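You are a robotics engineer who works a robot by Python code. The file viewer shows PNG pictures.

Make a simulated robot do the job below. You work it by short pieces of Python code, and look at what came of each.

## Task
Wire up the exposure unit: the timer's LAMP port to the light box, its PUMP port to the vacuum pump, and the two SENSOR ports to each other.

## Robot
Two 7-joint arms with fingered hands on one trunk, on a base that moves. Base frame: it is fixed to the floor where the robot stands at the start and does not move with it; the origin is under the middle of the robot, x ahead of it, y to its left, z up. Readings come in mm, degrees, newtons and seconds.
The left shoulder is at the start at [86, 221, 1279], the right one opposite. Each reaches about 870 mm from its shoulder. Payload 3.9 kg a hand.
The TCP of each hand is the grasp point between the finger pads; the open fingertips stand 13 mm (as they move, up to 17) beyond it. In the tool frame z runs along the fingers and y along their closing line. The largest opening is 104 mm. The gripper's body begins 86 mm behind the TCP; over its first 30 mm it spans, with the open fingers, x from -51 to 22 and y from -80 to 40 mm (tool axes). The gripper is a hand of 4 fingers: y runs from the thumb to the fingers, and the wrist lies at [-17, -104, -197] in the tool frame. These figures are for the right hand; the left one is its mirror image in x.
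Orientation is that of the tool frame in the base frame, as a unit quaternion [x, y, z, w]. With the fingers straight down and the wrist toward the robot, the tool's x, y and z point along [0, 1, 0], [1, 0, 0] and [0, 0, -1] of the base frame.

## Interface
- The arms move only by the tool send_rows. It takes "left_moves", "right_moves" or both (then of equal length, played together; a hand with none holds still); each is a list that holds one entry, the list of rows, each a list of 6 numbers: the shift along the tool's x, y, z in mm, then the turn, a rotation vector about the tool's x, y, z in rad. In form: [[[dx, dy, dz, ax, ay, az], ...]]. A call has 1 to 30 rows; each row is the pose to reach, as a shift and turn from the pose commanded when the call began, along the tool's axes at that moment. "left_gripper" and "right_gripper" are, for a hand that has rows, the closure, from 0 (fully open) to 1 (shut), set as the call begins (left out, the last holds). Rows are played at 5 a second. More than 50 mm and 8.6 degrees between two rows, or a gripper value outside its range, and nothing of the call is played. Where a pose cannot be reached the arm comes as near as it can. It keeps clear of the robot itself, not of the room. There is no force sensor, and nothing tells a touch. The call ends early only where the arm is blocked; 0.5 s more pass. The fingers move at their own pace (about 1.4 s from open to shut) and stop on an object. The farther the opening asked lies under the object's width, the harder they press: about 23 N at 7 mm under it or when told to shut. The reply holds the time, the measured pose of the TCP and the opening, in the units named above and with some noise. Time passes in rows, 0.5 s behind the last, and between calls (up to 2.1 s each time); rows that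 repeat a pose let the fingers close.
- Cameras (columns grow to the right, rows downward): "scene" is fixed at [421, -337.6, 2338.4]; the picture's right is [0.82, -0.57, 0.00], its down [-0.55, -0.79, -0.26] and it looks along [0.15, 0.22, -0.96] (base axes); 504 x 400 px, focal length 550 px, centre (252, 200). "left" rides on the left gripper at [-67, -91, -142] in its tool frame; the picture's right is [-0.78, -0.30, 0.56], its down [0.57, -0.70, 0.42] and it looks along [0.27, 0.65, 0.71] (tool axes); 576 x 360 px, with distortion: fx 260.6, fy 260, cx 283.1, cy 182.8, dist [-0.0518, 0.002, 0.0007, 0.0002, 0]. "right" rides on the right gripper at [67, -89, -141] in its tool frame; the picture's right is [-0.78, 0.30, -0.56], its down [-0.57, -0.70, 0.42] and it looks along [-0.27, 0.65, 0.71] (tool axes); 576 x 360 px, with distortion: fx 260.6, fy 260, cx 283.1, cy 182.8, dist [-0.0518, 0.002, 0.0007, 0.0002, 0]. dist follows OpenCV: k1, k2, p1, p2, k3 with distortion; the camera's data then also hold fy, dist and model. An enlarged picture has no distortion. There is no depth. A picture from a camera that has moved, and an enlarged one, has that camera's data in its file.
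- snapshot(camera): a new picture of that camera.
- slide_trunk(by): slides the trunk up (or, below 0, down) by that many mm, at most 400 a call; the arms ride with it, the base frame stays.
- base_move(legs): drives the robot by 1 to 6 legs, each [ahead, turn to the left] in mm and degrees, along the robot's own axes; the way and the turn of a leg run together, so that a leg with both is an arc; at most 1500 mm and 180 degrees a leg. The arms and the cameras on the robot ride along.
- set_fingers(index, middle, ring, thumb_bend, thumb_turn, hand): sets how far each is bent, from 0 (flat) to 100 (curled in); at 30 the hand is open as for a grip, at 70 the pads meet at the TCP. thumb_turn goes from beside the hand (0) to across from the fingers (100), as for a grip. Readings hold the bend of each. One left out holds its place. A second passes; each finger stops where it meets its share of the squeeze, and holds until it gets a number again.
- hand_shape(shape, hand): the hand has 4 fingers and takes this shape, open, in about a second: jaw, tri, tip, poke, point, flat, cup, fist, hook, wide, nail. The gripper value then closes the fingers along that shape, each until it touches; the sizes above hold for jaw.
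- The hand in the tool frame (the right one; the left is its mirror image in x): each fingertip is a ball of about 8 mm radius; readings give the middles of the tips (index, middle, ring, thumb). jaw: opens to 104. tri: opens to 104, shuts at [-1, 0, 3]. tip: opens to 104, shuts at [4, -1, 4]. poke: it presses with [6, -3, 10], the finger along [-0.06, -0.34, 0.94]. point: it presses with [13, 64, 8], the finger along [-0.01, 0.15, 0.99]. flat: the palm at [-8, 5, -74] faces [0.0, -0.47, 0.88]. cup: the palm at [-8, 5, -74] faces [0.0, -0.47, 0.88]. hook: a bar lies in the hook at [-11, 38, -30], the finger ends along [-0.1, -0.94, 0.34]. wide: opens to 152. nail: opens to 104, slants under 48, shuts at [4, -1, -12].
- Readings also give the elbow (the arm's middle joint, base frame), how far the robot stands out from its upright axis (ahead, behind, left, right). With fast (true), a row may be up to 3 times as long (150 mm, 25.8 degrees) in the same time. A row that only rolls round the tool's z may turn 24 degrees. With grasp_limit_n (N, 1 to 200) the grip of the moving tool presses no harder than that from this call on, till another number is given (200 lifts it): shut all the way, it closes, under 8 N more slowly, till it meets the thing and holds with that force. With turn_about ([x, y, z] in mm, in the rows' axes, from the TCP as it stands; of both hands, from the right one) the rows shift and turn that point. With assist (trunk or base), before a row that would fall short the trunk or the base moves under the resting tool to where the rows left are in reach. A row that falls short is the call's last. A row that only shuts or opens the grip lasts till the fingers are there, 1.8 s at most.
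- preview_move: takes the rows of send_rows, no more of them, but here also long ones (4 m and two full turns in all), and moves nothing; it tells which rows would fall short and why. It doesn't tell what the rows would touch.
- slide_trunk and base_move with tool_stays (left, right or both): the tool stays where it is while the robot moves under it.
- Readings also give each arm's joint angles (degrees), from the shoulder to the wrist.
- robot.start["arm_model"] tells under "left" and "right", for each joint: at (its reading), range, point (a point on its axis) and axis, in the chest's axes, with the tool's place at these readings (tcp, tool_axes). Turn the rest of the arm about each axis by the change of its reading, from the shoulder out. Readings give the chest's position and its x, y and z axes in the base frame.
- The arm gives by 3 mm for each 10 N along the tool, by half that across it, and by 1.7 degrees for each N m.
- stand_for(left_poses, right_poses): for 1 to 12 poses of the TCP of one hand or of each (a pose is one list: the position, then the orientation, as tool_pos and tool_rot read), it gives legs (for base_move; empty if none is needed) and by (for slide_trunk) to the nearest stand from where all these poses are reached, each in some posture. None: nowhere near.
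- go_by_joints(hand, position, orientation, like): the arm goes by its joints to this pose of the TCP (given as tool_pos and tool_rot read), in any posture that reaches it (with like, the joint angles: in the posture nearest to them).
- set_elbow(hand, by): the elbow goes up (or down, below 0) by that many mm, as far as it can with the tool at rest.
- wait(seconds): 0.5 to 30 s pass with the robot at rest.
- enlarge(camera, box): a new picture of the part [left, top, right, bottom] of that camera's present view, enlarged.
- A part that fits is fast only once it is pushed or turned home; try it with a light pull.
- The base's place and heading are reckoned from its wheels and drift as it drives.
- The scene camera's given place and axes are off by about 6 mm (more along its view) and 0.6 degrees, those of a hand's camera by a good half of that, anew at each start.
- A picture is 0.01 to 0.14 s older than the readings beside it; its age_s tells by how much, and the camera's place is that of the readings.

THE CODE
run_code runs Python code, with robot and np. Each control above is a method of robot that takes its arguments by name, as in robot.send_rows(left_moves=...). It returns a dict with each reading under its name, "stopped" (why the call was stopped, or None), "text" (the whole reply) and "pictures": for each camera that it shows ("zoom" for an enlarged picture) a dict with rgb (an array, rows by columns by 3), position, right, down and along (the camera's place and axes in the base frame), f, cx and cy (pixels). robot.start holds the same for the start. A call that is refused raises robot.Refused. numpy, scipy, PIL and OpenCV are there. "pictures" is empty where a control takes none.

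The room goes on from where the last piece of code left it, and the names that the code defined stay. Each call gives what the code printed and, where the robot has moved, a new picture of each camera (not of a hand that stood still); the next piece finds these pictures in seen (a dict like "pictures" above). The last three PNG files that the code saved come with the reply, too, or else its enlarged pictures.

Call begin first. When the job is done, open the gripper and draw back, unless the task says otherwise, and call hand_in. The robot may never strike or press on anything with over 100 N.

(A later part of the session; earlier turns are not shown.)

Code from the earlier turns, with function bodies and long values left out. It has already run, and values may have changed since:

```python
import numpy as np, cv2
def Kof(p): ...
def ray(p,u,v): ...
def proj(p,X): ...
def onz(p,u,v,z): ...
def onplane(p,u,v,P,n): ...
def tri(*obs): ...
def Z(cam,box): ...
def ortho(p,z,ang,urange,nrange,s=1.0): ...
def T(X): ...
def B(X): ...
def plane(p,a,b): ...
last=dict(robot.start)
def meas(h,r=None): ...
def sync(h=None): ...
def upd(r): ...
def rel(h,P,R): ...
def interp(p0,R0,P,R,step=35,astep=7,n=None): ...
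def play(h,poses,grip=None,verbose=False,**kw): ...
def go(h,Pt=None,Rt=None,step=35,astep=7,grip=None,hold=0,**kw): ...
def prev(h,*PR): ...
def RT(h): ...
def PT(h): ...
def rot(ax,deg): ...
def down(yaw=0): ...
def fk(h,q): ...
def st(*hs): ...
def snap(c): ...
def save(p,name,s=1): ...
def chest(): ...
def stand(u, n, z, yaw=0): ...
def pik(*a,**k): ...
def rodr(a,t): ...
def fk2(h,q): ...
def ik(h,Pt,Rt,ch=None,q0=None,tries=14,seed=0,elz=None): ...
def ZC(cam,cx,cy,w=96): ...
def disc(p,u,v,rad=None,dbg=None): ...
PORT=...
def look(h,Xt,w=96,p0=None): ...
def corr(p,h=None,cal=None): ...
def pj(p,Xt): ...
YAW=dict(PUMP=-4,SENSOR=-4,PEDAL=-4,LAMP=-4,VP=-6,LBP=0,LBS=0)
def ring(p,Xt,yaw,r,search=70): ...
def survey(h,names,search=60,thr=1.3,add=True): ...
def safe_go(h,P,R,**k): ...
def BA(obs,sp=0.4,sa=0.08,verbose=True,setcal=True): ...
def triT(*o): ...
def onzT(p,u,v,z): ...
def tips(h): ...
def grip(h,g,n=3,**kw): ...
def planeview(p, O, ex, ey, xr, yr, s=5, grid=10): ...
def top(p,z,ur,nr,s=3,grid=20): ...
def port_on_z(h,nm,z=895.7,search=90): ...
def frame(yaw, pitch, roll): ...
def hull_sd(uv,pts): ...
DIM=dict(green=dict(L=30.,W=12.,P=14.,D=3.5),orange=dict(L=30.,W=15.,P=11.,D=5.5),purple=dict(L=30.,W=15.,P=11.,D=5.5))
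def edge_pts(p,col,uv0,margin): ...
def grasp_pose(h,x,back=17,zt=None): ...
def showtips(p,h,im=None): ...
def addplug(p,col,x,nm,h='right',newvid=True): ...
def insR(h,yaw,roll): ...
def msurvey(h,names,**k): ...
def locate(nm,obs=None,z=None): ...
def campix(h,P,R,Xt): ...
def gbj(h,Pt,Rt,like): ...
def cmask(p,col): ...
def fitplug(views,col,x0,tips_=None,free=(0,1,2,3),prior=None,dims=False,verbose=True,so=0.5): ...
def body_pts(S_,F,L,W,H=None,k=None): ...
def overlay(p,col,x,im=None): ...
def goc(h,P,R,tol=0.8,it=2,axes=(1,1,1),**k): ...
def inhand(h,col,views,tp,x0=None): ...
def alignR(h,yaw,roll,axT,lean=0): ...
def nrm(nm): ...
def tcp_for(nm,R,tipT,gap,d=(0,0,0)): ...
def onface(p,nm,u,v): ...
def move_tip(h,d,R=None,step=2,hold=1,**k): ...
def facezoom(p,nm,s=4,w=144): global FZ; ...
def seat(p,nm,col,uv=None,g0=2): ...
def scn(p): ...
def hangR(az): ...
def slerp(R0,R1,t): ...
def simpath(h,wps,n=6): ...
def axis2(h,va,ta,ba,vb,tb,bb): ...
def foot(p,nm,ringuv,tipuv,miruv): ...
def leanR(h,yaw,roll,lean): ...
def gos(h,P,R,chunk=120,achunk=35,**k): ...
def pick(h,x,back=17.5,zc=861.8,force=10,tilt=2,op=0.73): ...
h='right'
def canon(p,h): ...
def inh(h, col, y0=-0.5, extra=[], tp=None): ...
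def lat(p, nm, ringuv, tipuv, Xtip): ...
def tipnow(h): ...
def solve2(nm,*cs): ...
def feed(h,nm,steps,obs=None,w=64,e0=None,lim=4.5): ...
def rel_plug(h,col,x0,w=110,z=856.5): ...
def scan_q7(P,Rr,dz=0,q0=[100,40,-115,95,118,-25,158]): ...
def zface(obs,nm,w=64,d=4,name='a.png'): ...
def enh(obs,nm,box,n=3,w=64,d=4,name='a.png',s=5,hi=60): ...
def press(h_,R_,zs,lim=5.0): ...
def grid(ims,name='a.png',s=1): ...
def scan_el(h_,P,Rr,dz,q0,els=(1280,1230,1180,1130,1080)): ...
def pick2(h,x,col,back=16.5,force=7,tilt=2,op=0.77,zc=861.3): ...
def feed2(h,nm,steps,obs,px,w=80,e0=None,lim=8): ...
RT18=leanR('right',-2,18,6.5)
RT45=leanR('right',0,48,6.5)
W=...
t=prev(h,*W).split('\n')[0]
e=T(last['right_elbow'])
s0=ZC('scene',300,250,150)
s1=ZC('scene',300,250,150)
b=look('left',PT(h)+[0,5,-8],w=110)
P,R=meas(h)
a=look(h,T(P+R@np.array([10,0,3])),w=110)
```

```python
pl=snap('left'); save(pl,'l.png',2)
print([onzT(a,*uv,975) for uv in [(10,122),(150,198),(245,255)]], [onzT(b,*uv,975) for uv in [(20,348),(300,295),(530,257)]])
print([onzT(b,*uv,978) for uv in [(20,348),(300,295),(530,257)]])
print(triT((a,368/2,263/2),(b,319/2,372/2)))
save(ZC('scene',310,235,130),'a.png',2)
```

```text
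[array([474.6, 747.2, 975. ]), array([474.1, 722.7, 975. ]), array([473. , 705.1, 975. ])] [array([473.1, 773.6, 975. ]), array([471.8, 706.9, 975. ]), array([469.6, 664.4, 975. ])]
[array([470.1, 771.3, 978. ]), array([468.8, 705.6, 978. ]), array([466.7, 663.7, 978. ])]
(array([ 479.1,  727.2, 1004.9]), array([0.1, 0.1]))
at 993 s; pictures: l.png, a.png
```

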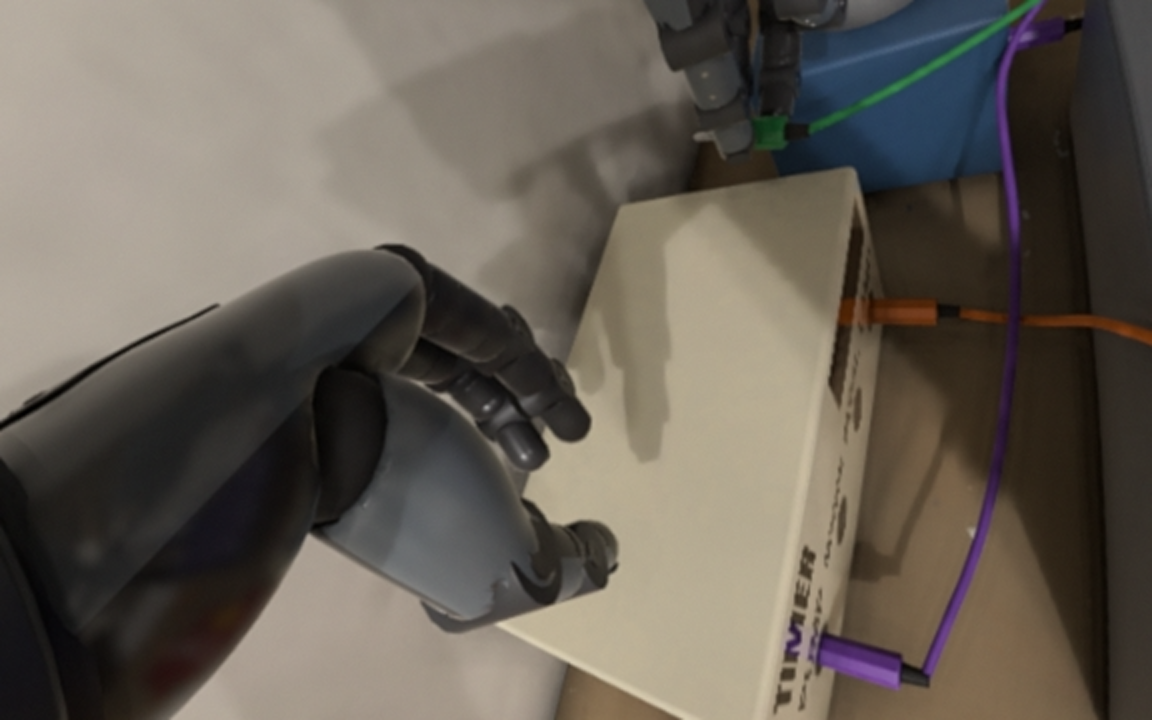

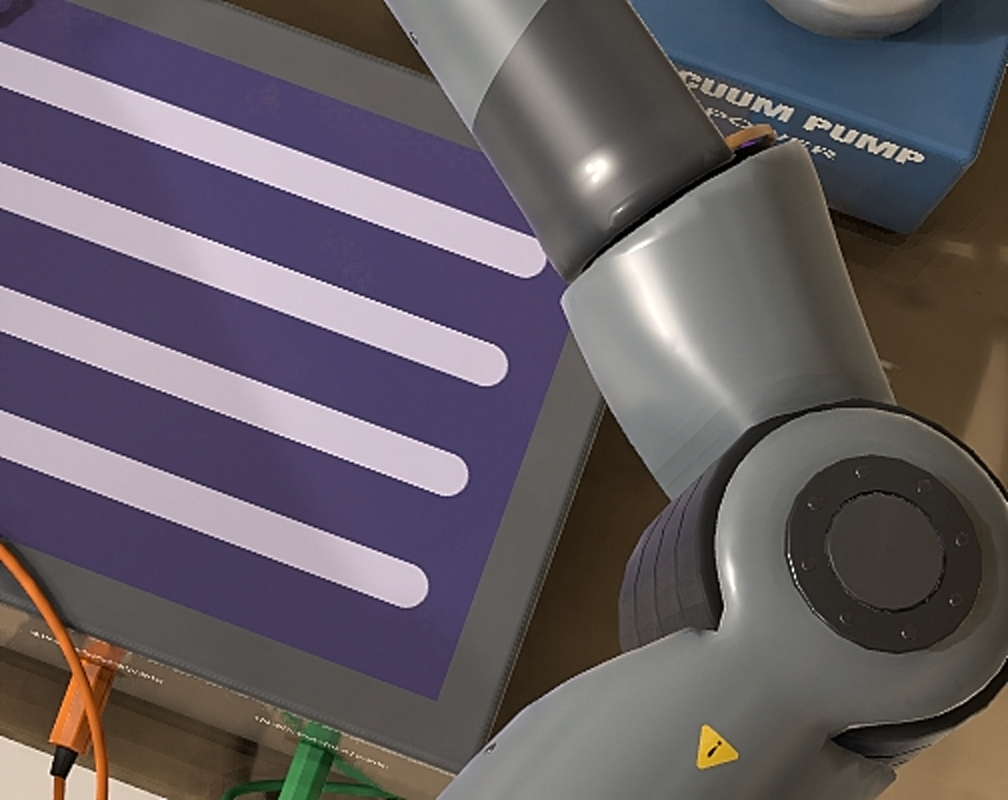

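```python
tipT,axT=axis2(h,a,(368/2,263/2),(510/2,368/2),b,(319/2,372/2),(412/2,366/2))
go(h,PT(h)+[-14,25,0],RT18,step=8,hold=0)
ctrT=tipT-28.8*axT
Pn=np.array([466.7,688,990])-RT18@ctrT; print(Pn)
goc(h,Pn,RT18,step=8,hold=1); st(h); e0=(T(meas(h)[0])-PT(h))[2]
for i in range(9):
    go(h,PT(h)+[0,0,-1.8],RT18,hold=1); e=T(meas(h)[0])-PT(h); print(PT(h),e,T(meas(h)[0]))
    if e[2]-e0>1.8 and T(meas(h)[0])[2]<992: break
b=look('left',PT(h)+[0,0,-5],w=110)
P,R=meas(h); a=look(h,T(P+R@np.array([10,0,3])),w=110); tips(h)
grid([a,b,snap('left')],'a.png')
```

```text
tip [ 479.1  727.2 1004.9] [0.1 0.1] axis [0.113, 0.983, 0.144] cond 0.53 | tool tip [25.5 -1.2  5.9] axis [0.999, 0.03, -0.042]
[471.1 690.3 996.4]
right tcp [472.  690.2 997.2] err [1.9 0.7 2.3] aerr 0.4 w 6.3 elbow [ 659.4  383.9 1218.2] wrist [ 429.8  652.3 1212.7] q [65.2, 42.3, -64.2, 85.6, 61.3, -100.8, 149.3]
chest [ 324.5   34.6 1273.2] t 996.5
[470.1 689.5 993.1] [0.9 2.2 1.8] [471.  691.6 994.9]
[470.1 689.5 991.3] [1.2 1.3 1.3] [471.3 690.8 992.6]
[470.1 689.5 989.5] [1.1 0.8 0.1] [471.2 690.3 989.6]
[470.1 689.5 987.7] [1.9 0.9 2.3] [472.  690.4 990. ]
[470.1 689.5 985.9] [1.9 1.9 2.7] [471.9 691.4 988.6]
[470.1 689.5 984.1] [1.3 2.4 5.1] [471.3 691.9 989.2]
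tri 7.2 [67.0, 69.0, 100.0, 67.0, 100.0] [[8.4, 12.0, 4.2], [-10.3, 10.3, 3.0], [-29.8, -4.0, -63.8], [0.0, -14.1, 3.4]]
at 1000 s; pictures: scene, right, a.png
```

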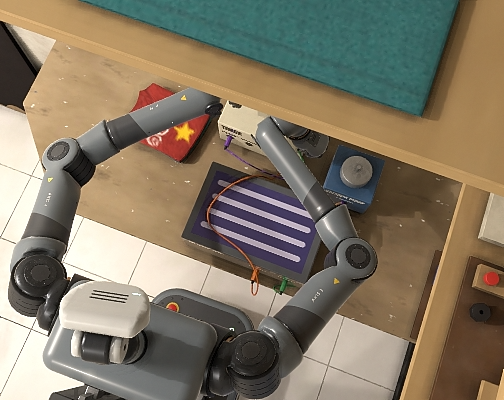

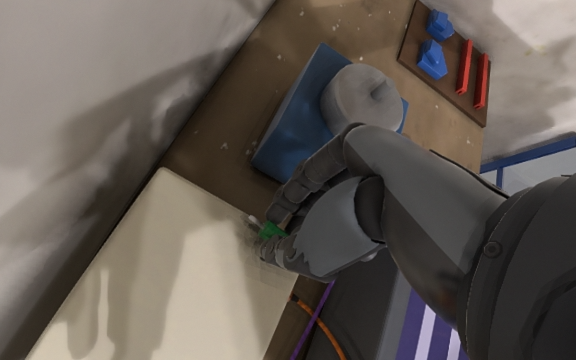

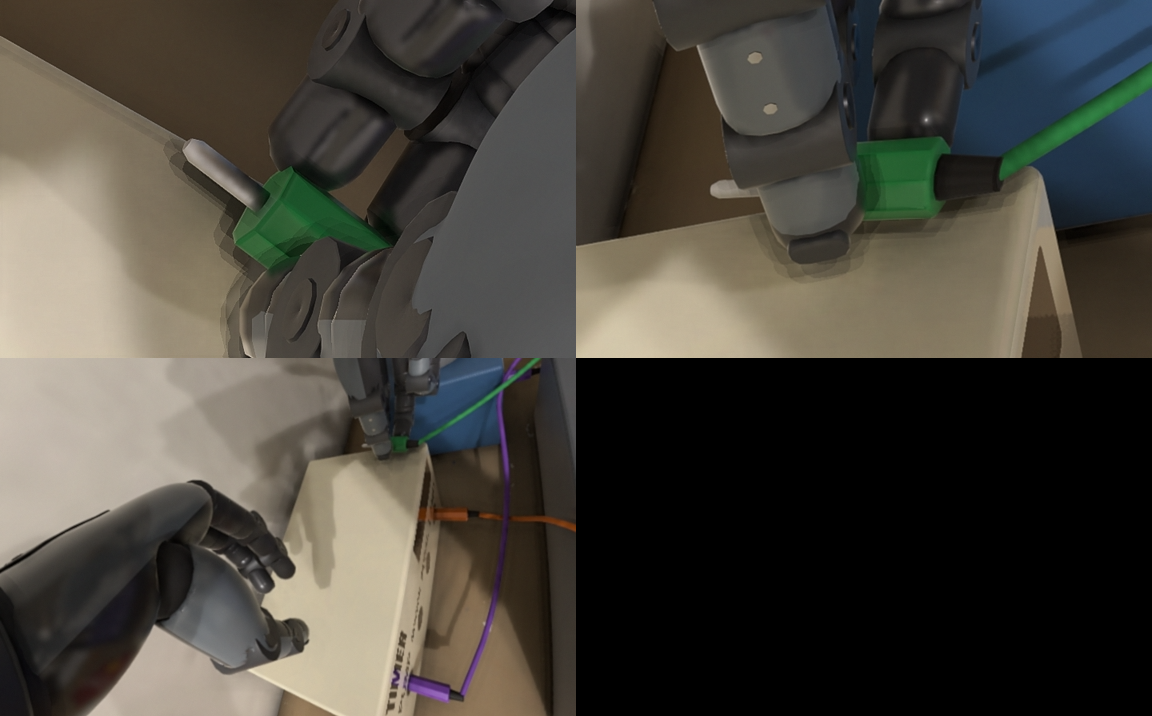

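```python
st('right'); st('left')
```

```text
right tcp [471.3 691.9 989.2] err [1.3 2.4 5.1] aerr 0.4 w 7.2 elbow [ 659.3  384.2 1211.2] wrist [ 432.   650.8 1205.1] q [64.6, 41.7, -64.6, 84.6, 60.5, -99.9, 149.1]
chest [ 325.9   31.6 1274.5] t 999.9
left tcp [ 298.3  722.4 1034.9] err [-1.7 -2.6 -0.1] aerr 0.2 w 27.9 elbow [  13.4  375.2 1193. ] wrist [ 208.3  666.2 1231.3] q [63.1, 32.3, -51.3, 77.7, 68.3, -61.2, -1.5]
chest [ 325.9   31.6 1274.5] t 999.9
at 1000 s; pictures: none, as the robot has not moved
```

```python
h='right'
pl=snap('left'); pr=snap('right'); ps=snap('scene')
a=look('left',T(meas('right')[0])+[0,0,-5],w=140)
b=look('right',T(meas('right')[0])+[0,5,-5],w=140)
save(np.vstack([a['rgb'],b['rgb']]),'a.png',1.5 if False else 1)
save(np.vstack([pl['rgb'],pr['rgb']]),'b.png',1)
save(ps,'c.png',2)
print(a['rgb'].shape, tips('right'))
```

```text
tri 7.2 [67.0, 69.0, 100.0, 67.0, 100.0] [[8.4, 12.0, 4.2], [-10.3, 10.3, 3.0], [-29.8, -4.0, -63.8], [0.0, -14.1, 3.4]]
(358, 576, 3) None
at 1000 s; pictures: a.png, b.png, c.png
```

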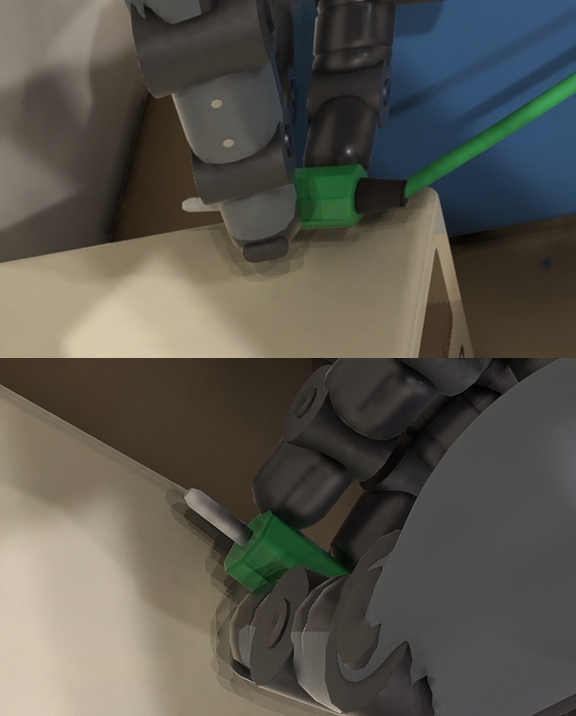

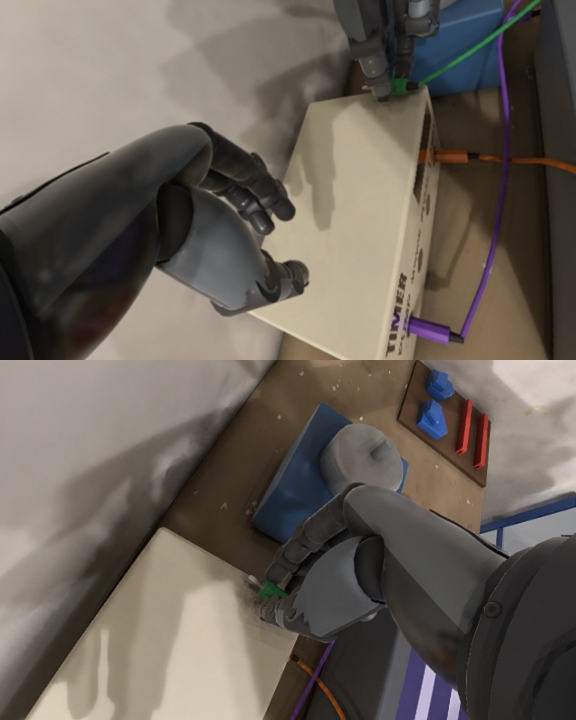

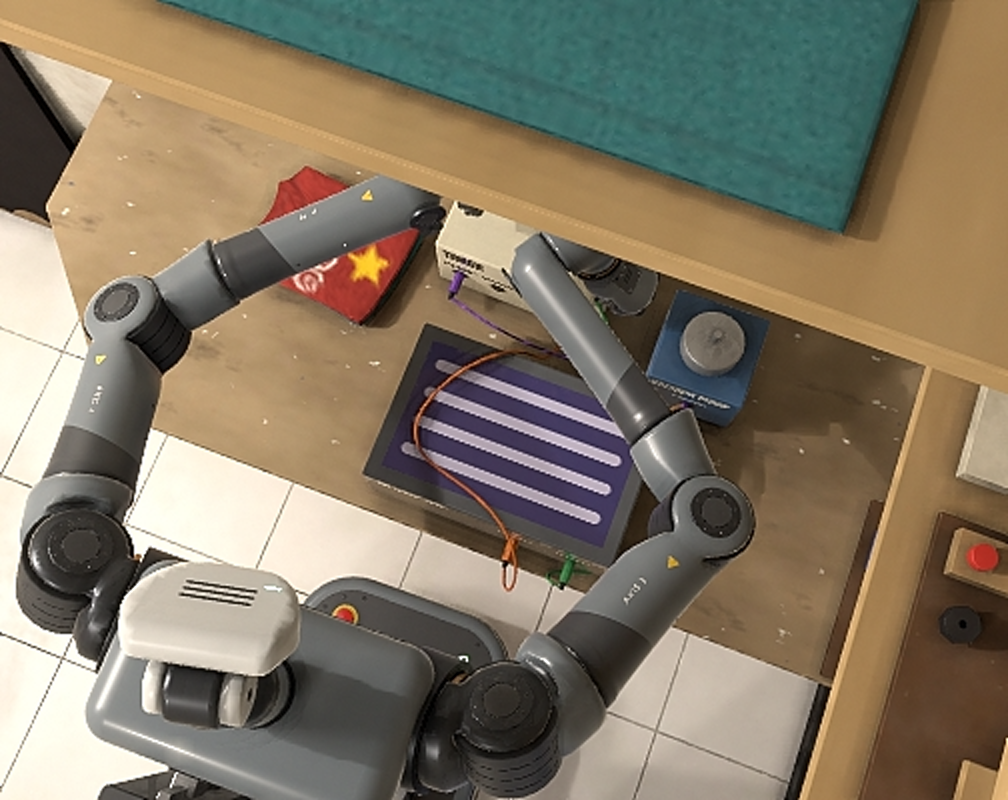

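```python
go(h,[470.1,689.5,986.0],RT18,step=2,hold=1); print(T(meas(h)[0]))
grip(h,0.85,3); st(h); tips(h)
a=look('left',T(meas('right')[0])+[0,0,-5],w=140)
b=look('right',T(meas('right')[0])+[0,5,-5],w=140)
save(np.vstack([a['rgb'],b['rgb']]),'a.png')
```

```text
[470.8 691.9 989.4]
right tcp [469.9 690.6 988.8] err [-0.2  1.1  2.8] aerr 0.5 w 14.5 elbow [ 659.6  387.  1212.5] wrist [ 429.4  652.1 1204.8] q [64.6, 41.7, -64.5, 84.8, 60.6, -100.0, 149.3]
chest [ 324.4   33.5 1273.7] t 1002.1
tri 14.5 [63.0, 67.0, 100.0, 64.0, 100.0] [[7.9, 15.7, 4.1], [-11.8, 12.9, 2.1], [-29.8, -4.0, -63.8], [0.3, -17.8, 2.2]]
at 1002 s; pictures: scene, right, a.png
```

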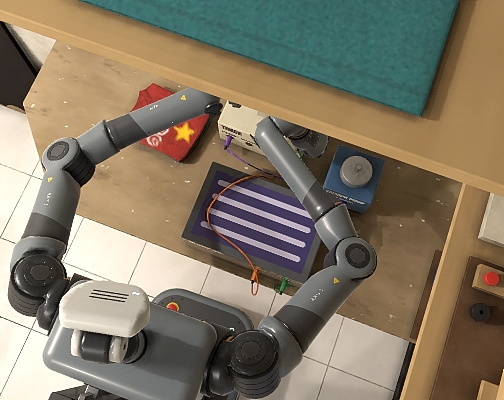

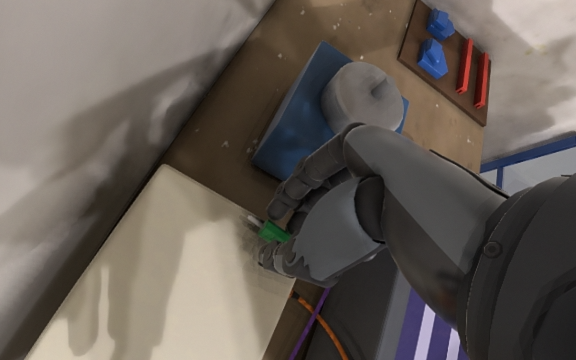

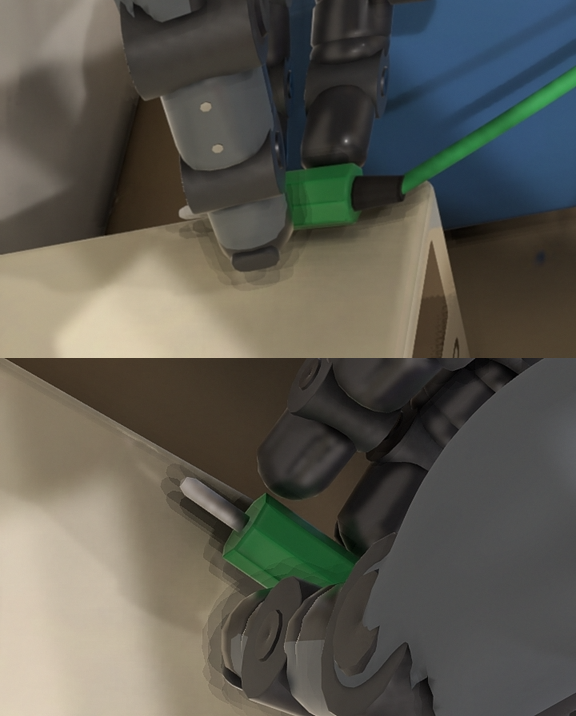

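```python
def two(w=140):
    X=T(meas('right')[0])
    a=look('left',X+[0,0,-5],w=w); b=look('right',X+[0,5,-5],w=w)
    return a,b
go(h,[472.3,687,986.0],RT18,step=1.5,hold=1); print(T(meas(h)[0]),T(meas(h)[0])-PT(h)); tips(h)
a,b=two(); im1=np.vstack([a['rgb'],b['rgb']])
go(h,[472.3,685.2,984.0],RT18,step=1.5,hold=1); print(T(meas(h)[0]),T(meas(h)[0])-PT(h)); tips(h)
a,b=two(); im2=np.vstack([a['rgb'],b['rgb']])
save(np.hstack([im1,im2]),'a.png')
```

```text
[472.8 688.6 988. ] [0.5 1.6 2. ]
tri 14.3 [63.0, 63.0, 99.0, 64.0, 100.0] [[7.9, 15.7, 4.1], [-11.2, 15.7, 4.6], [-29.9, -6.1, -60.0], [0.3, -17.8, 2.2]]
[473.3 688.1 985.7] [1.  2.9 1.7]
tri 14.3 [63.0, 65.0, 99.0, 64.0, 100.0] [[7.9, 15.7, 4.1], [-10.3, 14.4, 3.3], [-29.9, -6.1, -60.0], [0.3, -17.8, 2.2]]
at 1004 s; pictures: scene, right, a.png
```

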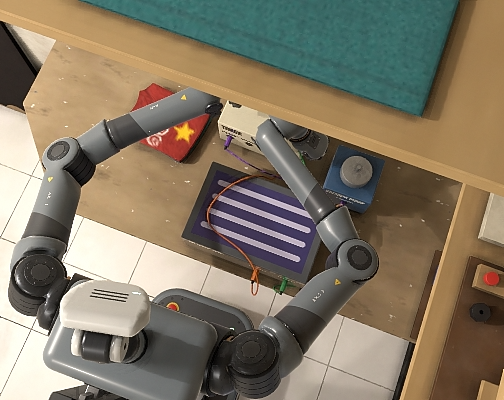

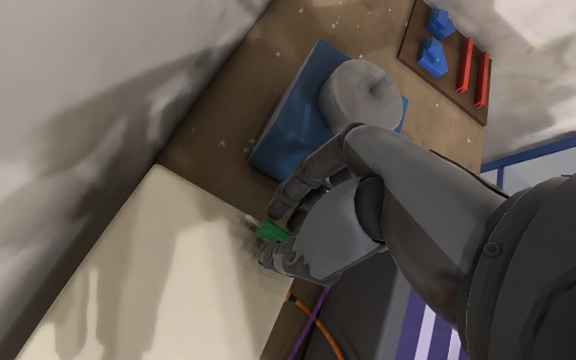

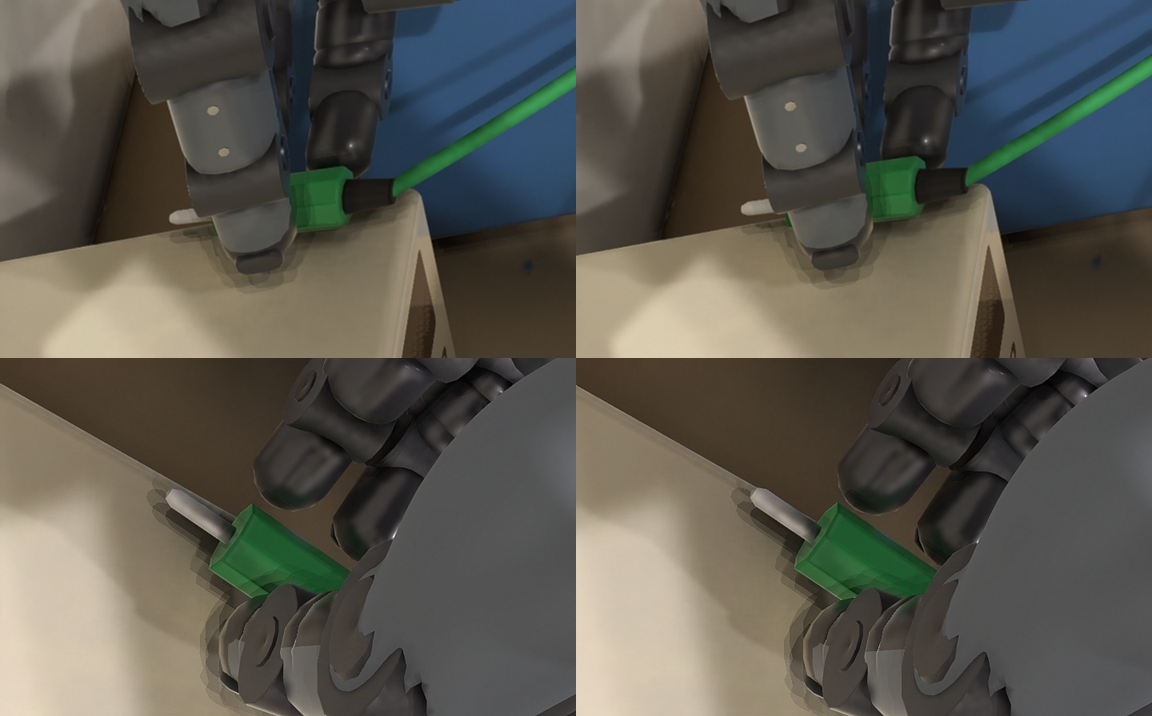

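```python
print(DIM['green'])
a=look('left',T(meas('right')[0])+[0,0,-5],w=96); b=look('right',T(meas('right')[0])+[0,8,-4],w=96)
save(np.vstack([a['rgb'],b['rgb']]),'a.png',1)
t_,a_,ov=inh(h,'green',extra=[a]); save(np.vstack(ov),'b.png')
```

```text
{'L': 30.1, 'W': 13.3, 'P': 13.8, 'D': 3.5, 'H': 11.0, 'k': 0.45}
shoulder [13.4 -6.3  2.5] axis [0.998, 0.038, 0.051] at x=0 [ 0.  -6.9  1.9] yaw/pitch [-2.2 -2.9]
at 1004 s; pictures: a.png, b.png
```

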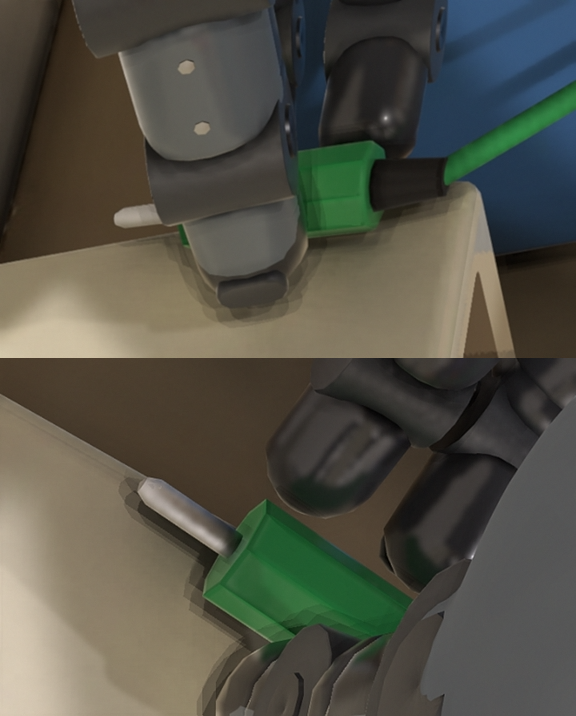

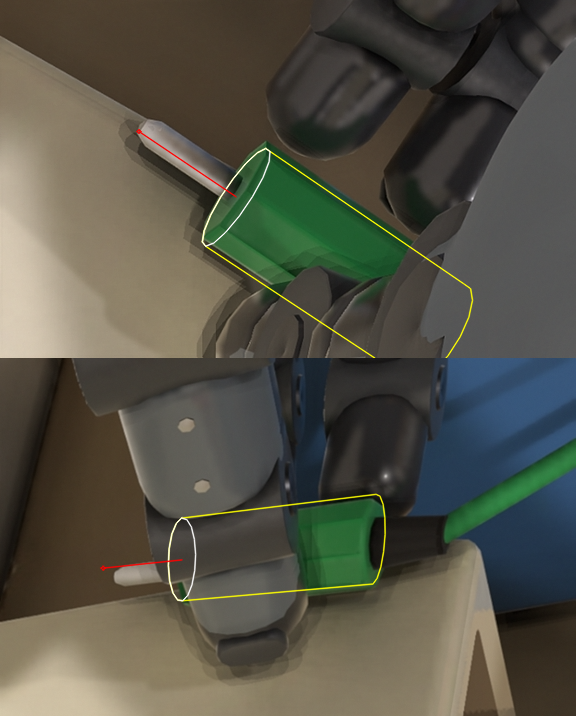

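```python
tT,aT=axis2(h,b,(141,483-358),(236,546-358),a,(114,217),(160,214))
print('shoulder',tT-13.8*aT)
t_,a_,ov=inh(h,'green',extra=[a],tp=[(139,122),(114,217)]); save(np.vstack(ov),'b.png')
print(RT18@np.array([1,0,0]),RT18@np.array([0,1,0]),RT18@np.array([0,0,1]))
```

```text
tip [470.4 715.3 983.7] [0. 0.] axis [0.069, 0.989, 0.129] cond 0.49 | tool tip [26.5 -3.1  6.3] axis [1.0, -0.009, -0.013]
shoulder [12.7 -3.   6.5]
shoulder [12.9 -5.9  3.2] axis [0.993, 0.07, 0.091] at x=0 [ 0.  -6.8  2. ] yaw/pitch [-4.  -5.2]
[0.1 1.  0.1] [ 1.  -0.  -0.3] [-0.3  0.1 -0.9]
at 1004 s; pictures: b.png
```

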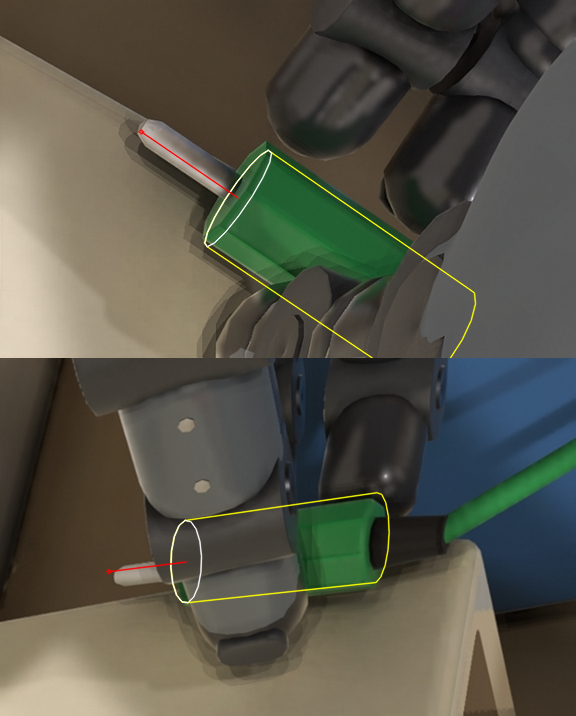

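```python
go(h,[471.5,681,984.0],RT18,step=1.5,hold=1); print(T(meas(h)[0]),T(meas(h)[0])-PT(h)); tips(h)
a=look('left',T(meas('right')[0])+[0,3,-5],w=96); b=look('right',T(meas('right')[0])+[0,10,-4],w=96)
save(np.vstack([a['rgb'],b['rgb']]),'a.png',1)
```

```text
[471.7 683.1 986.8] [0.2 2.1 2.8]
tri 16.3 [63.0, 65.0, 95.0, 63.0, 100.0] [[7.9, 15.7, 4.1], [-10.3, 14.4, 3.3], [-30.4, -7.2, -54.3], [-0.3, -16.1, 3.5]]
at 1005 s; pictures: scene, right, a.png
```

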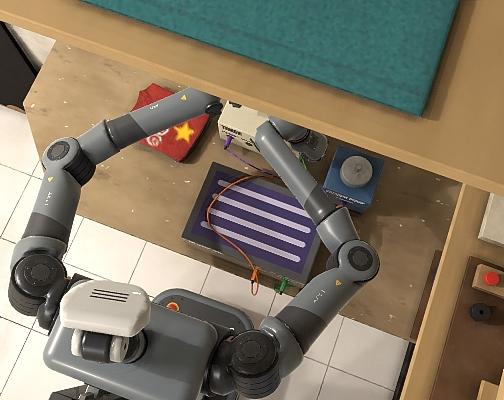

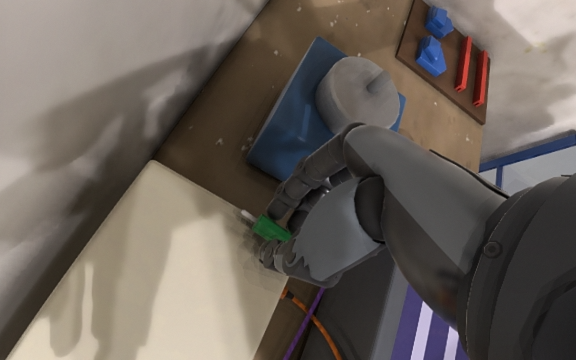

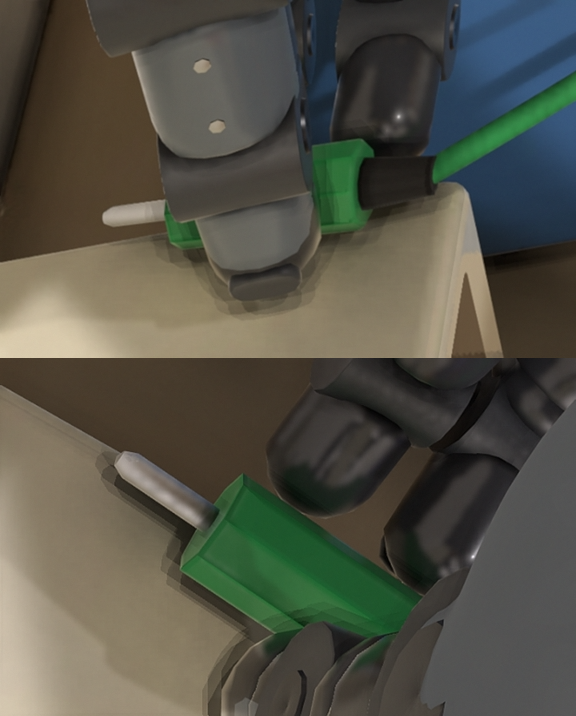

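```python
tT,aT=axis2(h,b,(117,456-358),(212,519-358),a,(103,217),(163,211))
print('shoulder',tT-13.8*aT)
t_,a_,ov=inh(h,'green',extra=[a],tp=[(117,97),(103,217)]); save(np.vstack(ov),'b.png')
```

```text
tip [470.4 715.4 983.6] [0.3 0.3] axis [0.083, 0.994, 0.067] cond 0.50 | tool tip [31.6 -1.3  7.7] axis [0.999, 0.024, 0.042]
shoulder [17.8 -1.7  7.1]
shoulder [17.  -3.8  4.7] axis [0.992, 0.076, 0.096] at x=0 [ 0.  -5.1  3.1] yaw/pitch [-4.4 -5.5]
at 1005 s; pictures: b.png
```

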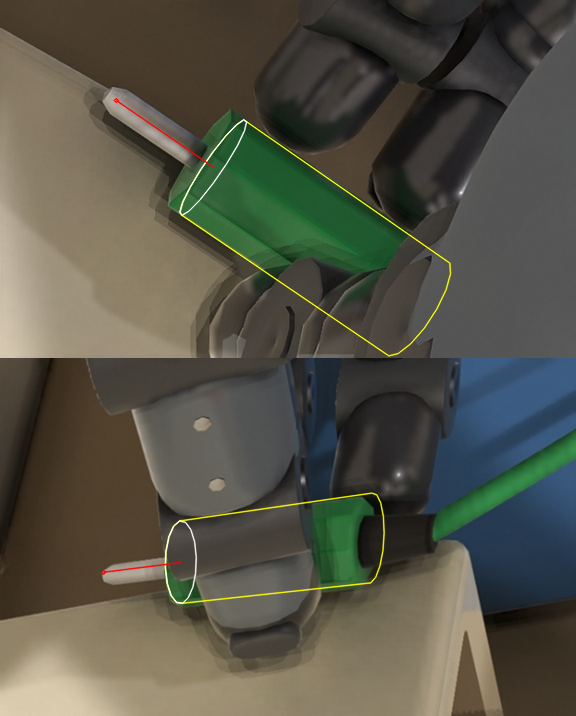

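```python
go(h,[473.0,681.5,983.8],RT18,step=1.5,hold=1); print(T(meas(h)[0]),T(meas(h)[0])-PT(h)); tips(h)
go(h,[473.0,681.8,982.0],RT18,step=1.5,hold=1); print(T(meas(h)[0]),T(meas(h)[0])-PT(h)); tips(h)
a=look('left',T(meas('right')[0])+[0,3,-5],w=96); b=look('right',T(meas('right')[0])+[0,10,-4],w=96)
save(np.vstack([a['rgb'],b['rgb']]),'a.png',1)
```

```text
[472.7 684.9 984.8] [-0.3  3.4  1. ]
tri 16.5 [63.0, 65.0, 95.0, 63.0, 100.0] [[7.9, 15.7, 4.1], [-10.3, 14.4, 3.3], [-30.4, -7.2, -54.3], [-0.3, -15.1, 2.4]]
[473.7 685.  982.7] [0.7 3.2 0.7]
tri 16.5 [63.0, 65.0, 95.0, 63.0, 100.0] [[7.9, 15.7, 4.1], [-10.3, 14.4, 3.3], [-30.4, -7.2, -54.3], [-0.4, -16.6, 2.7]]
at 1007 s; pictures: scene, a.png
```

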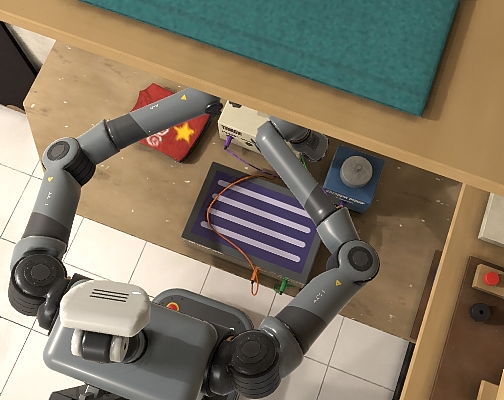

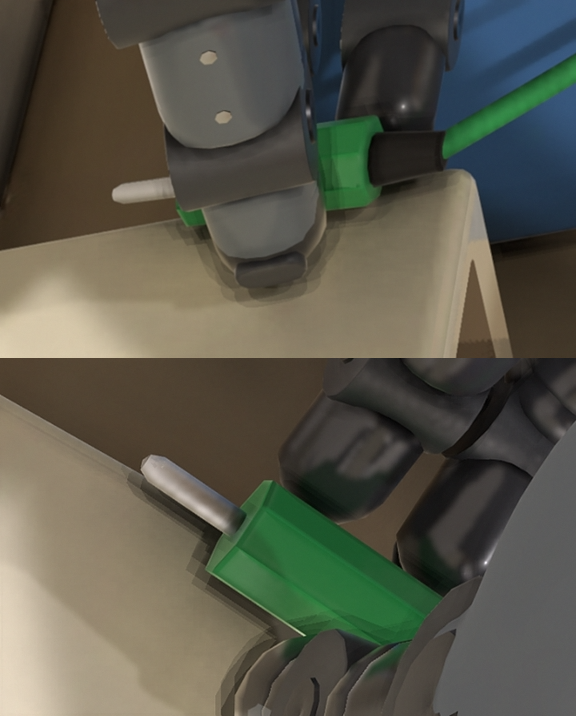

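```python
tT,aT=axis2(h,b,(143,460-358),(240,523-358),a,(113,194),(170,188))
print('shoulder',tT-13.8*aT,'x0',tT-aT*tT[0]/aT[0])
```

```text
tip [472.5 715.  983.9] [0.3 0.3] axis [0.067, 0.994, 0.082] cond 0.50 | tool tip [29.8 -2.5  3.2] axis [0.999, 0.003, 0.032]
shoulder [16.  -2.6  2.8] x0 [ 0.  -2.6  2.3]
at 1007 s; pictures: none, as the robot has not moved
```

```python
go(h,[472.6,680.2,982.2],RT18,step=1.5,hold=1); print(T(meas(h)[0]),T(meas(h)[0])-PT(h)); tips(h)
grip(h,1.0,5,grasp_limit_n=5); tips(h)
grip(h,1.0,3,grasp_limit_n=14); tips(h); st(h)
a=look('left',T(meas('right')[0])+[0,3,-5],w=96); b=look('right',T(meas('right')[0])+[0,10,-4],w=96)
save(np.vstack([a['rgb'],b['rgb']]),'a.png',1)
```

```text
[473.8 682.9 984.4] [1.2 2.7 2.2]
tri 16.5 [63.0, 65.0, 95.0, 63.0, 100.0] [[7.9, 15.7, 4.1], [-10.3, 14.4, 3.3], [-30.4, -7.2, -54.3], [-0.4, -16.6, 2.7]]
tri 10.6 [67.0, 67.0, 100.0, 65.0, 100.0] [[8.1, 11.2, 4.8], [-10.7, 11.7, 4.1], [-30.0, -6.0, -62.1], [0.2, -15.1, 2.6]]
tri 8.8 [68.0, 68.0, 100.0, 65.0, 100.0] [[8.3, 9.8, 4.7], [-11.3, 11.4, 4.3], [-30.0, -3.4, -64.4], [-0.3, -13.4, 3.3]]
right tcp [473.8 683.  984.2] err [1.2 2.8 2. ] aerr 0.5 w 8.8 elbow [ 667.6  375.5 1206. ] wrist [ 432.8  643.9 1200.1] q [63.2, 43.0, -64.2, 87.5, 60.2, -100.2, 150.2]
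chest [ 324.8   34.2 1273.7] t 1009.7
at 1010 s; pictures: scene, right, a.png
```

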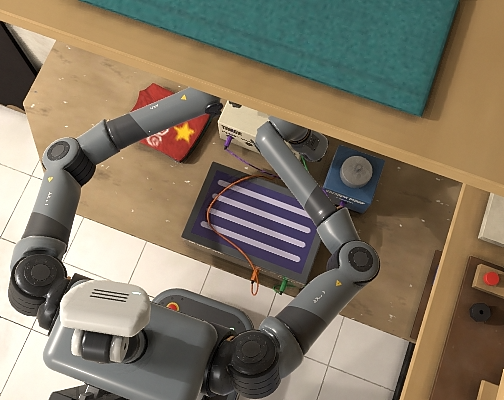

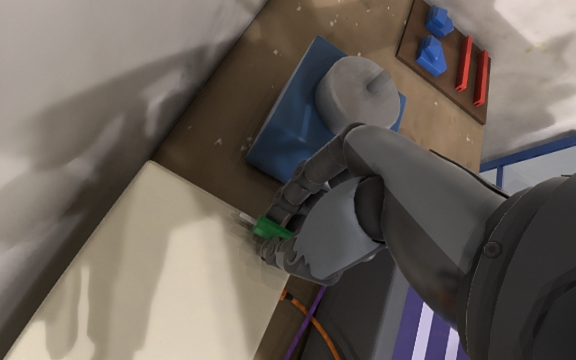

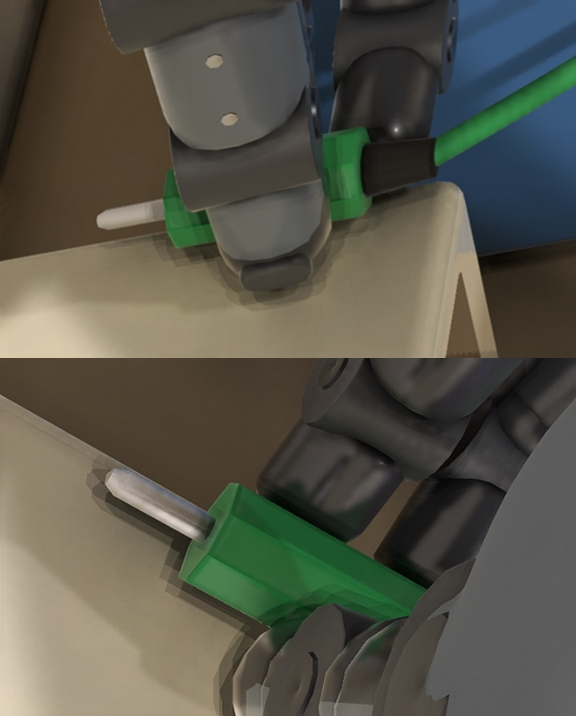

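```python
go(h,PT(h)+[0,0,8],RT18,step=4); go(h,PT(h)+[0,0,14],RT18,step=7,hold=1); st(h); tips(h)
a=look('left',T(meas('right')[0])+[0,6,-3],w=96); b=look('right',T(meas('right')[0])+[0,12,-4],w=96)
save(np.vstack([a['rgb'],b['rgb']]),'a.png',1)
```

```text
right tcp [ 473.   681.8 1004.5] err [0.4 1.6 0.3] aerr 0.5 w 8.9 elbow [ 667.2  379.3 1216. ] wrist [ 432.1  643.2 1221.1] q [64.3, 43.7, -62.7, 88.7, 61.3, -102.5, 150.1]
chest [ 324.8   33.9 1273.7] t 1011.1
tri 8.9 [68.0, 68.0, 100.0, 65.0, 100.0] [[8.3, 9.8, 4.7], [-10.6, 11.3, 3.1], [-30.0, -3.4, -64.4], [-0.3, -13.4, 3.3]]
at 1011 s; pictures: scene, right, a.png
```

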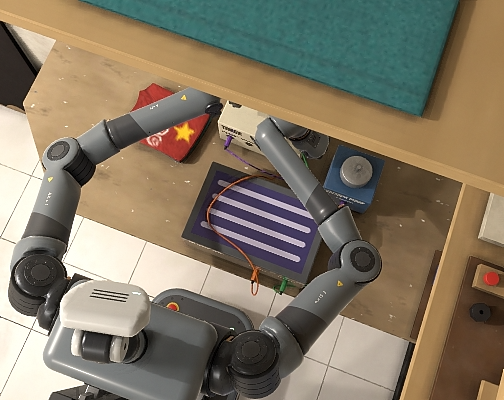

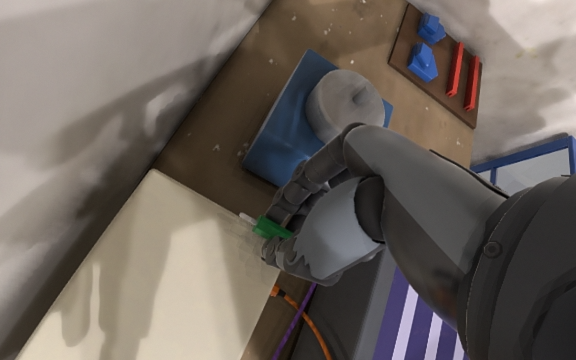

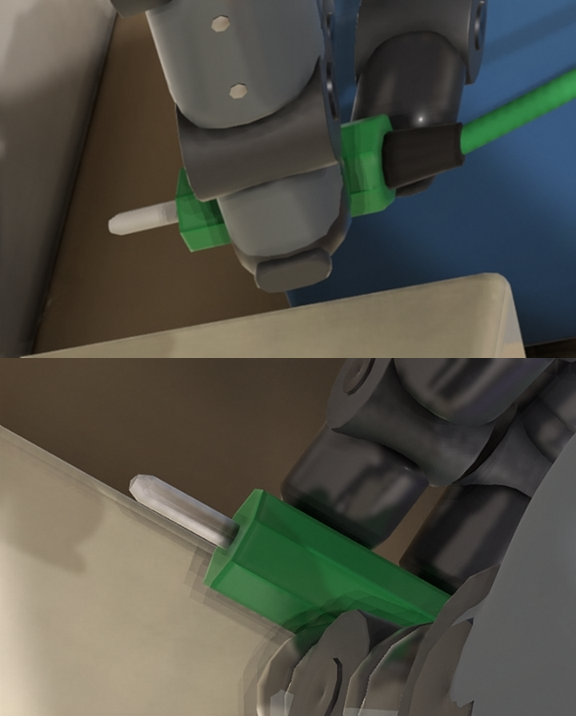

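```python
tT,aT=axis2(h,b,(131,481-358),(231,535-358),a,(109,227),(176,212))
print('shoulder',tT-13.8*aT,'x0',tT-aT*tT[0]/aT[0])
b0=look(h,T(meas(h)[0]+meas(h)[1]@np.array([8,0,3])),w=96); save(b0,'c.png')
print(PORT, YAW)
```

```text
tip [ 468.7  714.4 1005.3] [0. 0.] axis [0.003, 0.999, 0.034] cond 0.59 | tool tip [32.1 -5.5  4.8] axis [0.994, -0.042, 0.098]
shoulder [18.3 -4.9  3.5] x0 [ 0.  -4.1  1.6]
{'PUMP': array([268.3, 667. , 898.6]), 'SENSOR': array([325. , 665. , 898.6]), 'PEDAL': array([381.1, 663.1, 898.6]), 'LAMP': array([438.7, 661. , 899. ]), 'VP': array([644.9, 593.9, 900.3]), 'LBP': array([473.5, 342.4, 900.4]), 'LBS': array([549.3, 343.3, 900.4]), 'LAMP0': array([437.7, 629.5, 898.8]), 'PEDAL0': array([380.9, 631.1, 898.8]), 'PUMP0': array([268. , 634.1, 898.8]), 'SENSOR0': array([324.9, 632.6, 898.8]), 'G2': array([735.1, 579. , 856.9]), 'G1': array([716. , 613.1, 857. ]), 'VP0': array([587. , 588.3, 901.1]), 'OA': array([186.5, 429.6, 858.8])} {'PUMP': -2, 'SENSOR': -2, 'PEDAL': -2, 'LAMP': -2, 'VP': 5.7, 'LBP': 0.3, 'LBS': 0.3}
at 1011 s; pictures: c.png
```

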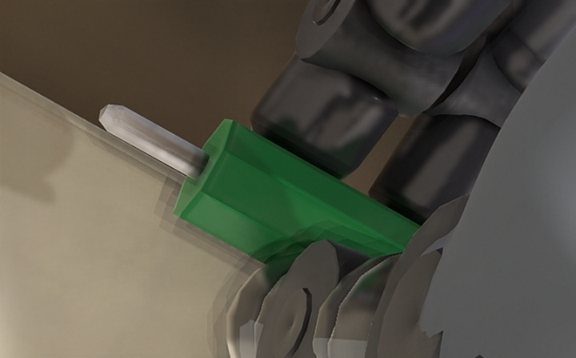

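```python
t_,a_,ov=inh(h,'green',extra=[a],tp=[(100,112),(109,227)]); save(np.vstack(ov),'b.png'); print(t_,a_)
tipT=np.array([31.8,-5.5,4.8]); axT=np.array([0.993,-0.045,0.11])
PORT['SENSOR']=np.array([328,663.5,901.7])
for roll in (40,45,50,55,60,68):
    RI=alignR(h,-2,roll,axT); P=tcp_for('SENSOR',RI,tipT,5)
    print(roll,P,scan_q7(P,RI,dz=-55))
```

```text
shoulder [18.4 -5.3  3.1] axis [0.993, -0.025, 0.116] at x=0 [ 0.  -4.8  0.9] yaw/pitch [ 1.5 -6.7]
[32.1 -5.7  4.7] [ 1.  -0.   0.1]
40 [330.6 626.  900.1] ['1247:88/-63/170', '1200:80/-72/169', '1153:72/-80/166', '1107:63/-89/163', '1063:53/-97/158', '1024:40/-104/151']
45 [330.4 626.  899.7] ['1246:89/-57/168', '1199:81/-67/167', '1151:73/-76/165', '1103:65/-84/162', '1059:55/-93/157', '1022:43/-100/150']
50 [330.3 626.  899.4] ['1247:91/-52/166', '1199:83/-61/165', '1150:75/-70/163', '1102:67/-79/160', '1057:57/-88/156', '1019:47/-96/150']
55 [330.1 626.1 899.1] ['1249:94/-46/163', '1201:85/-55/163', '1151:77/-65/161', '1101:69/-74/159', '1055:60/-83/154', '1016:50/-92/149']
60 [329.8 626.1 898.8] ['1252:98/-40/159', '1204:89/-49/160', '1154:81/-59/159', '1102:73/-69/157', '1054:64/-78/153', '1014:54/-88/147']
68 [329.4 626.1 898.4] ['1254:108/-31/149', '1212:97/-39/153', '1161:88/-49/153', '1108:79/-59/152', '1057:70/-70/149', '1013:60/-80/144']
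at 1011 s; pictures: b.png
```

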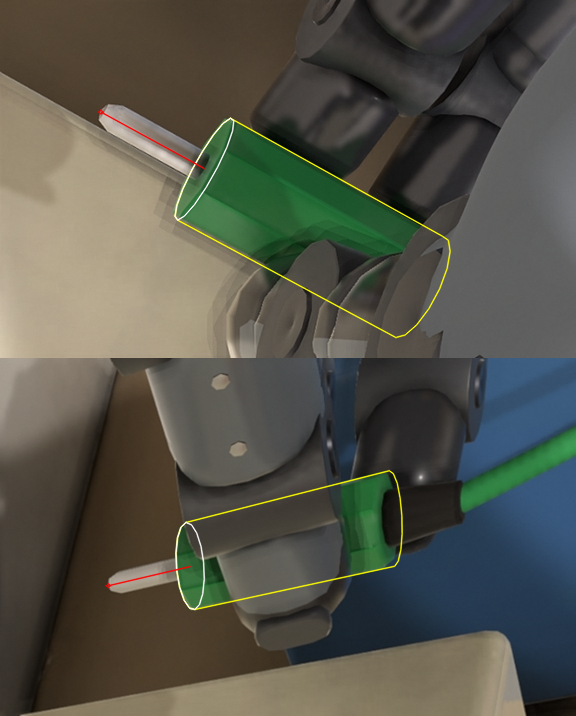

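```python
tipT=np.array([32.1,-5.6,4.75]); axT=np.array([0.993,-0.033,0.11]); axT/=np.linalg.norm(axT)
print([j['range'] for j in robot.start['arm_model']['right']['joints']] if 'joints' in robot.start['arm_model']['right'] else robot.start['arm_model']['right'])
for dz in (0,-55,-110):
  for roll in (45,50,55):
    RI=alignR(h,-2,roll,axT); P=tcp_for('SENSOR',RI,tipT,5)
    print(dz,roll,scan_q7(P,RI,dz=dz))
simpath('left',[([120,660,1060],down(-45)),([100,640,1030],down(-38))])
```

```text
{'at': [42.15, 118.89, -30.88, 132.18, 93.07, -53.91, 44.93], 'range': [[-66.0, 170.0], [-23.0, 147.0], [-147.0, 147.0], [2.0, 144.0], [-164.0, 164.0], [-115.0, 115.0], [-172.0, 172.0]], 'point': [[69.8, -153.5, 0.1], [83.6, -221.4, 5.2], [71.8, -298.7, 42.7], [73.2, -480.3, 137.1], [178.3, -438.6, 137.6], [401.3, -350.5, 135.1], [434.5, -350.4, 91.2]], 'axis': [[0.0, -0.9553, 0.2956], [-0.7412, -0.1984, -0.6413], [-0.1362, -0.8911, 0.433], [-0.1836, 0.4522, 0.8728], [0.8129, 0.5691, -0.1239], [0.5618, -0.71, 0.4247], [0.603, 0.0, -0.7977]], 'slides': [False, False, False, False, False, False, False], 'tcp': [506.1, -333.5, -61.3], 'tool_axes': [[0.0022, 1.0, 0.0017], [1.0, -0.0022, 0.0015], [0.0015, 0.0017, -1.0]]}
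0 45 ['1280:86/-51/168', '1235:78/-60/167', '1189:70/-69/164', '1141:61/-78/160', '1096:50/-87/154', '1056:37/-95/145']
0 50 ['1282:88/-45/166', '1236:80/-54/165', '1190:72/-63/162', '1142:63/-73/158', '1095:53/-82/153', '1055:41/-90/145']
0 55 ['1287:92/-38/163', '1239:83/-48/162', '1192:75/-58/160', '1144:67/-67/157', '1096:57/-77/151', '1055:46/-86/144']
-55 45 ['1244:88/-57/168', '1197:80/-67/167', '1150:72/-75/165', '1103:64/-84/161', '1059:55/-92/157', '1021:43/-100/150']
-55 50 ['1245:90/-52/166', '1197:82/-61/165', '1149:74/-70/163', '1101:66/-79/160', '1056:57/-88/155', '1018:46/-96/149']
-55 55 ['1247:93/-46/163', '1199:84/-55/163', '1150:77/-65/161', '1100:69/-74/158', '1054:60/-83/154', '1015:50/-92/148']
-110 45 ['1206:91/-64/167', '1159:83/-73/167', '1112:76/-82/165', '1066:68/-90/163', '1026:60/-98/159', '991:50/-105/154']
-110 50 ['1206:93/-59/165', '1158:85/-68/165', '1109:77/-77/164', '1062:70/-85/162', '1020:61/-94/158', '985:52/-101/153']
-110 55 ['1206:95/-53/163', '1158:87/-62/163', '1108:80/-71/162', '1059:72/-80/160', '1015:64/-89/157', '980:55/-97/152']
[ 120  660 1060] m 42 [ 52.  66. -47. 102.  83. -58.  -3.] elbow [-128.  286. 1235.] wrist [  34.  598. 1256.]
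[ 100  640 1030] m 36 [ 45.  70. -47. 108.  75. -53.   7.] elbow [-145.  258. 1227.] wrist [  22.  568. 1226.]
at 1011 s; pictures: none, as the robot has not moved
```

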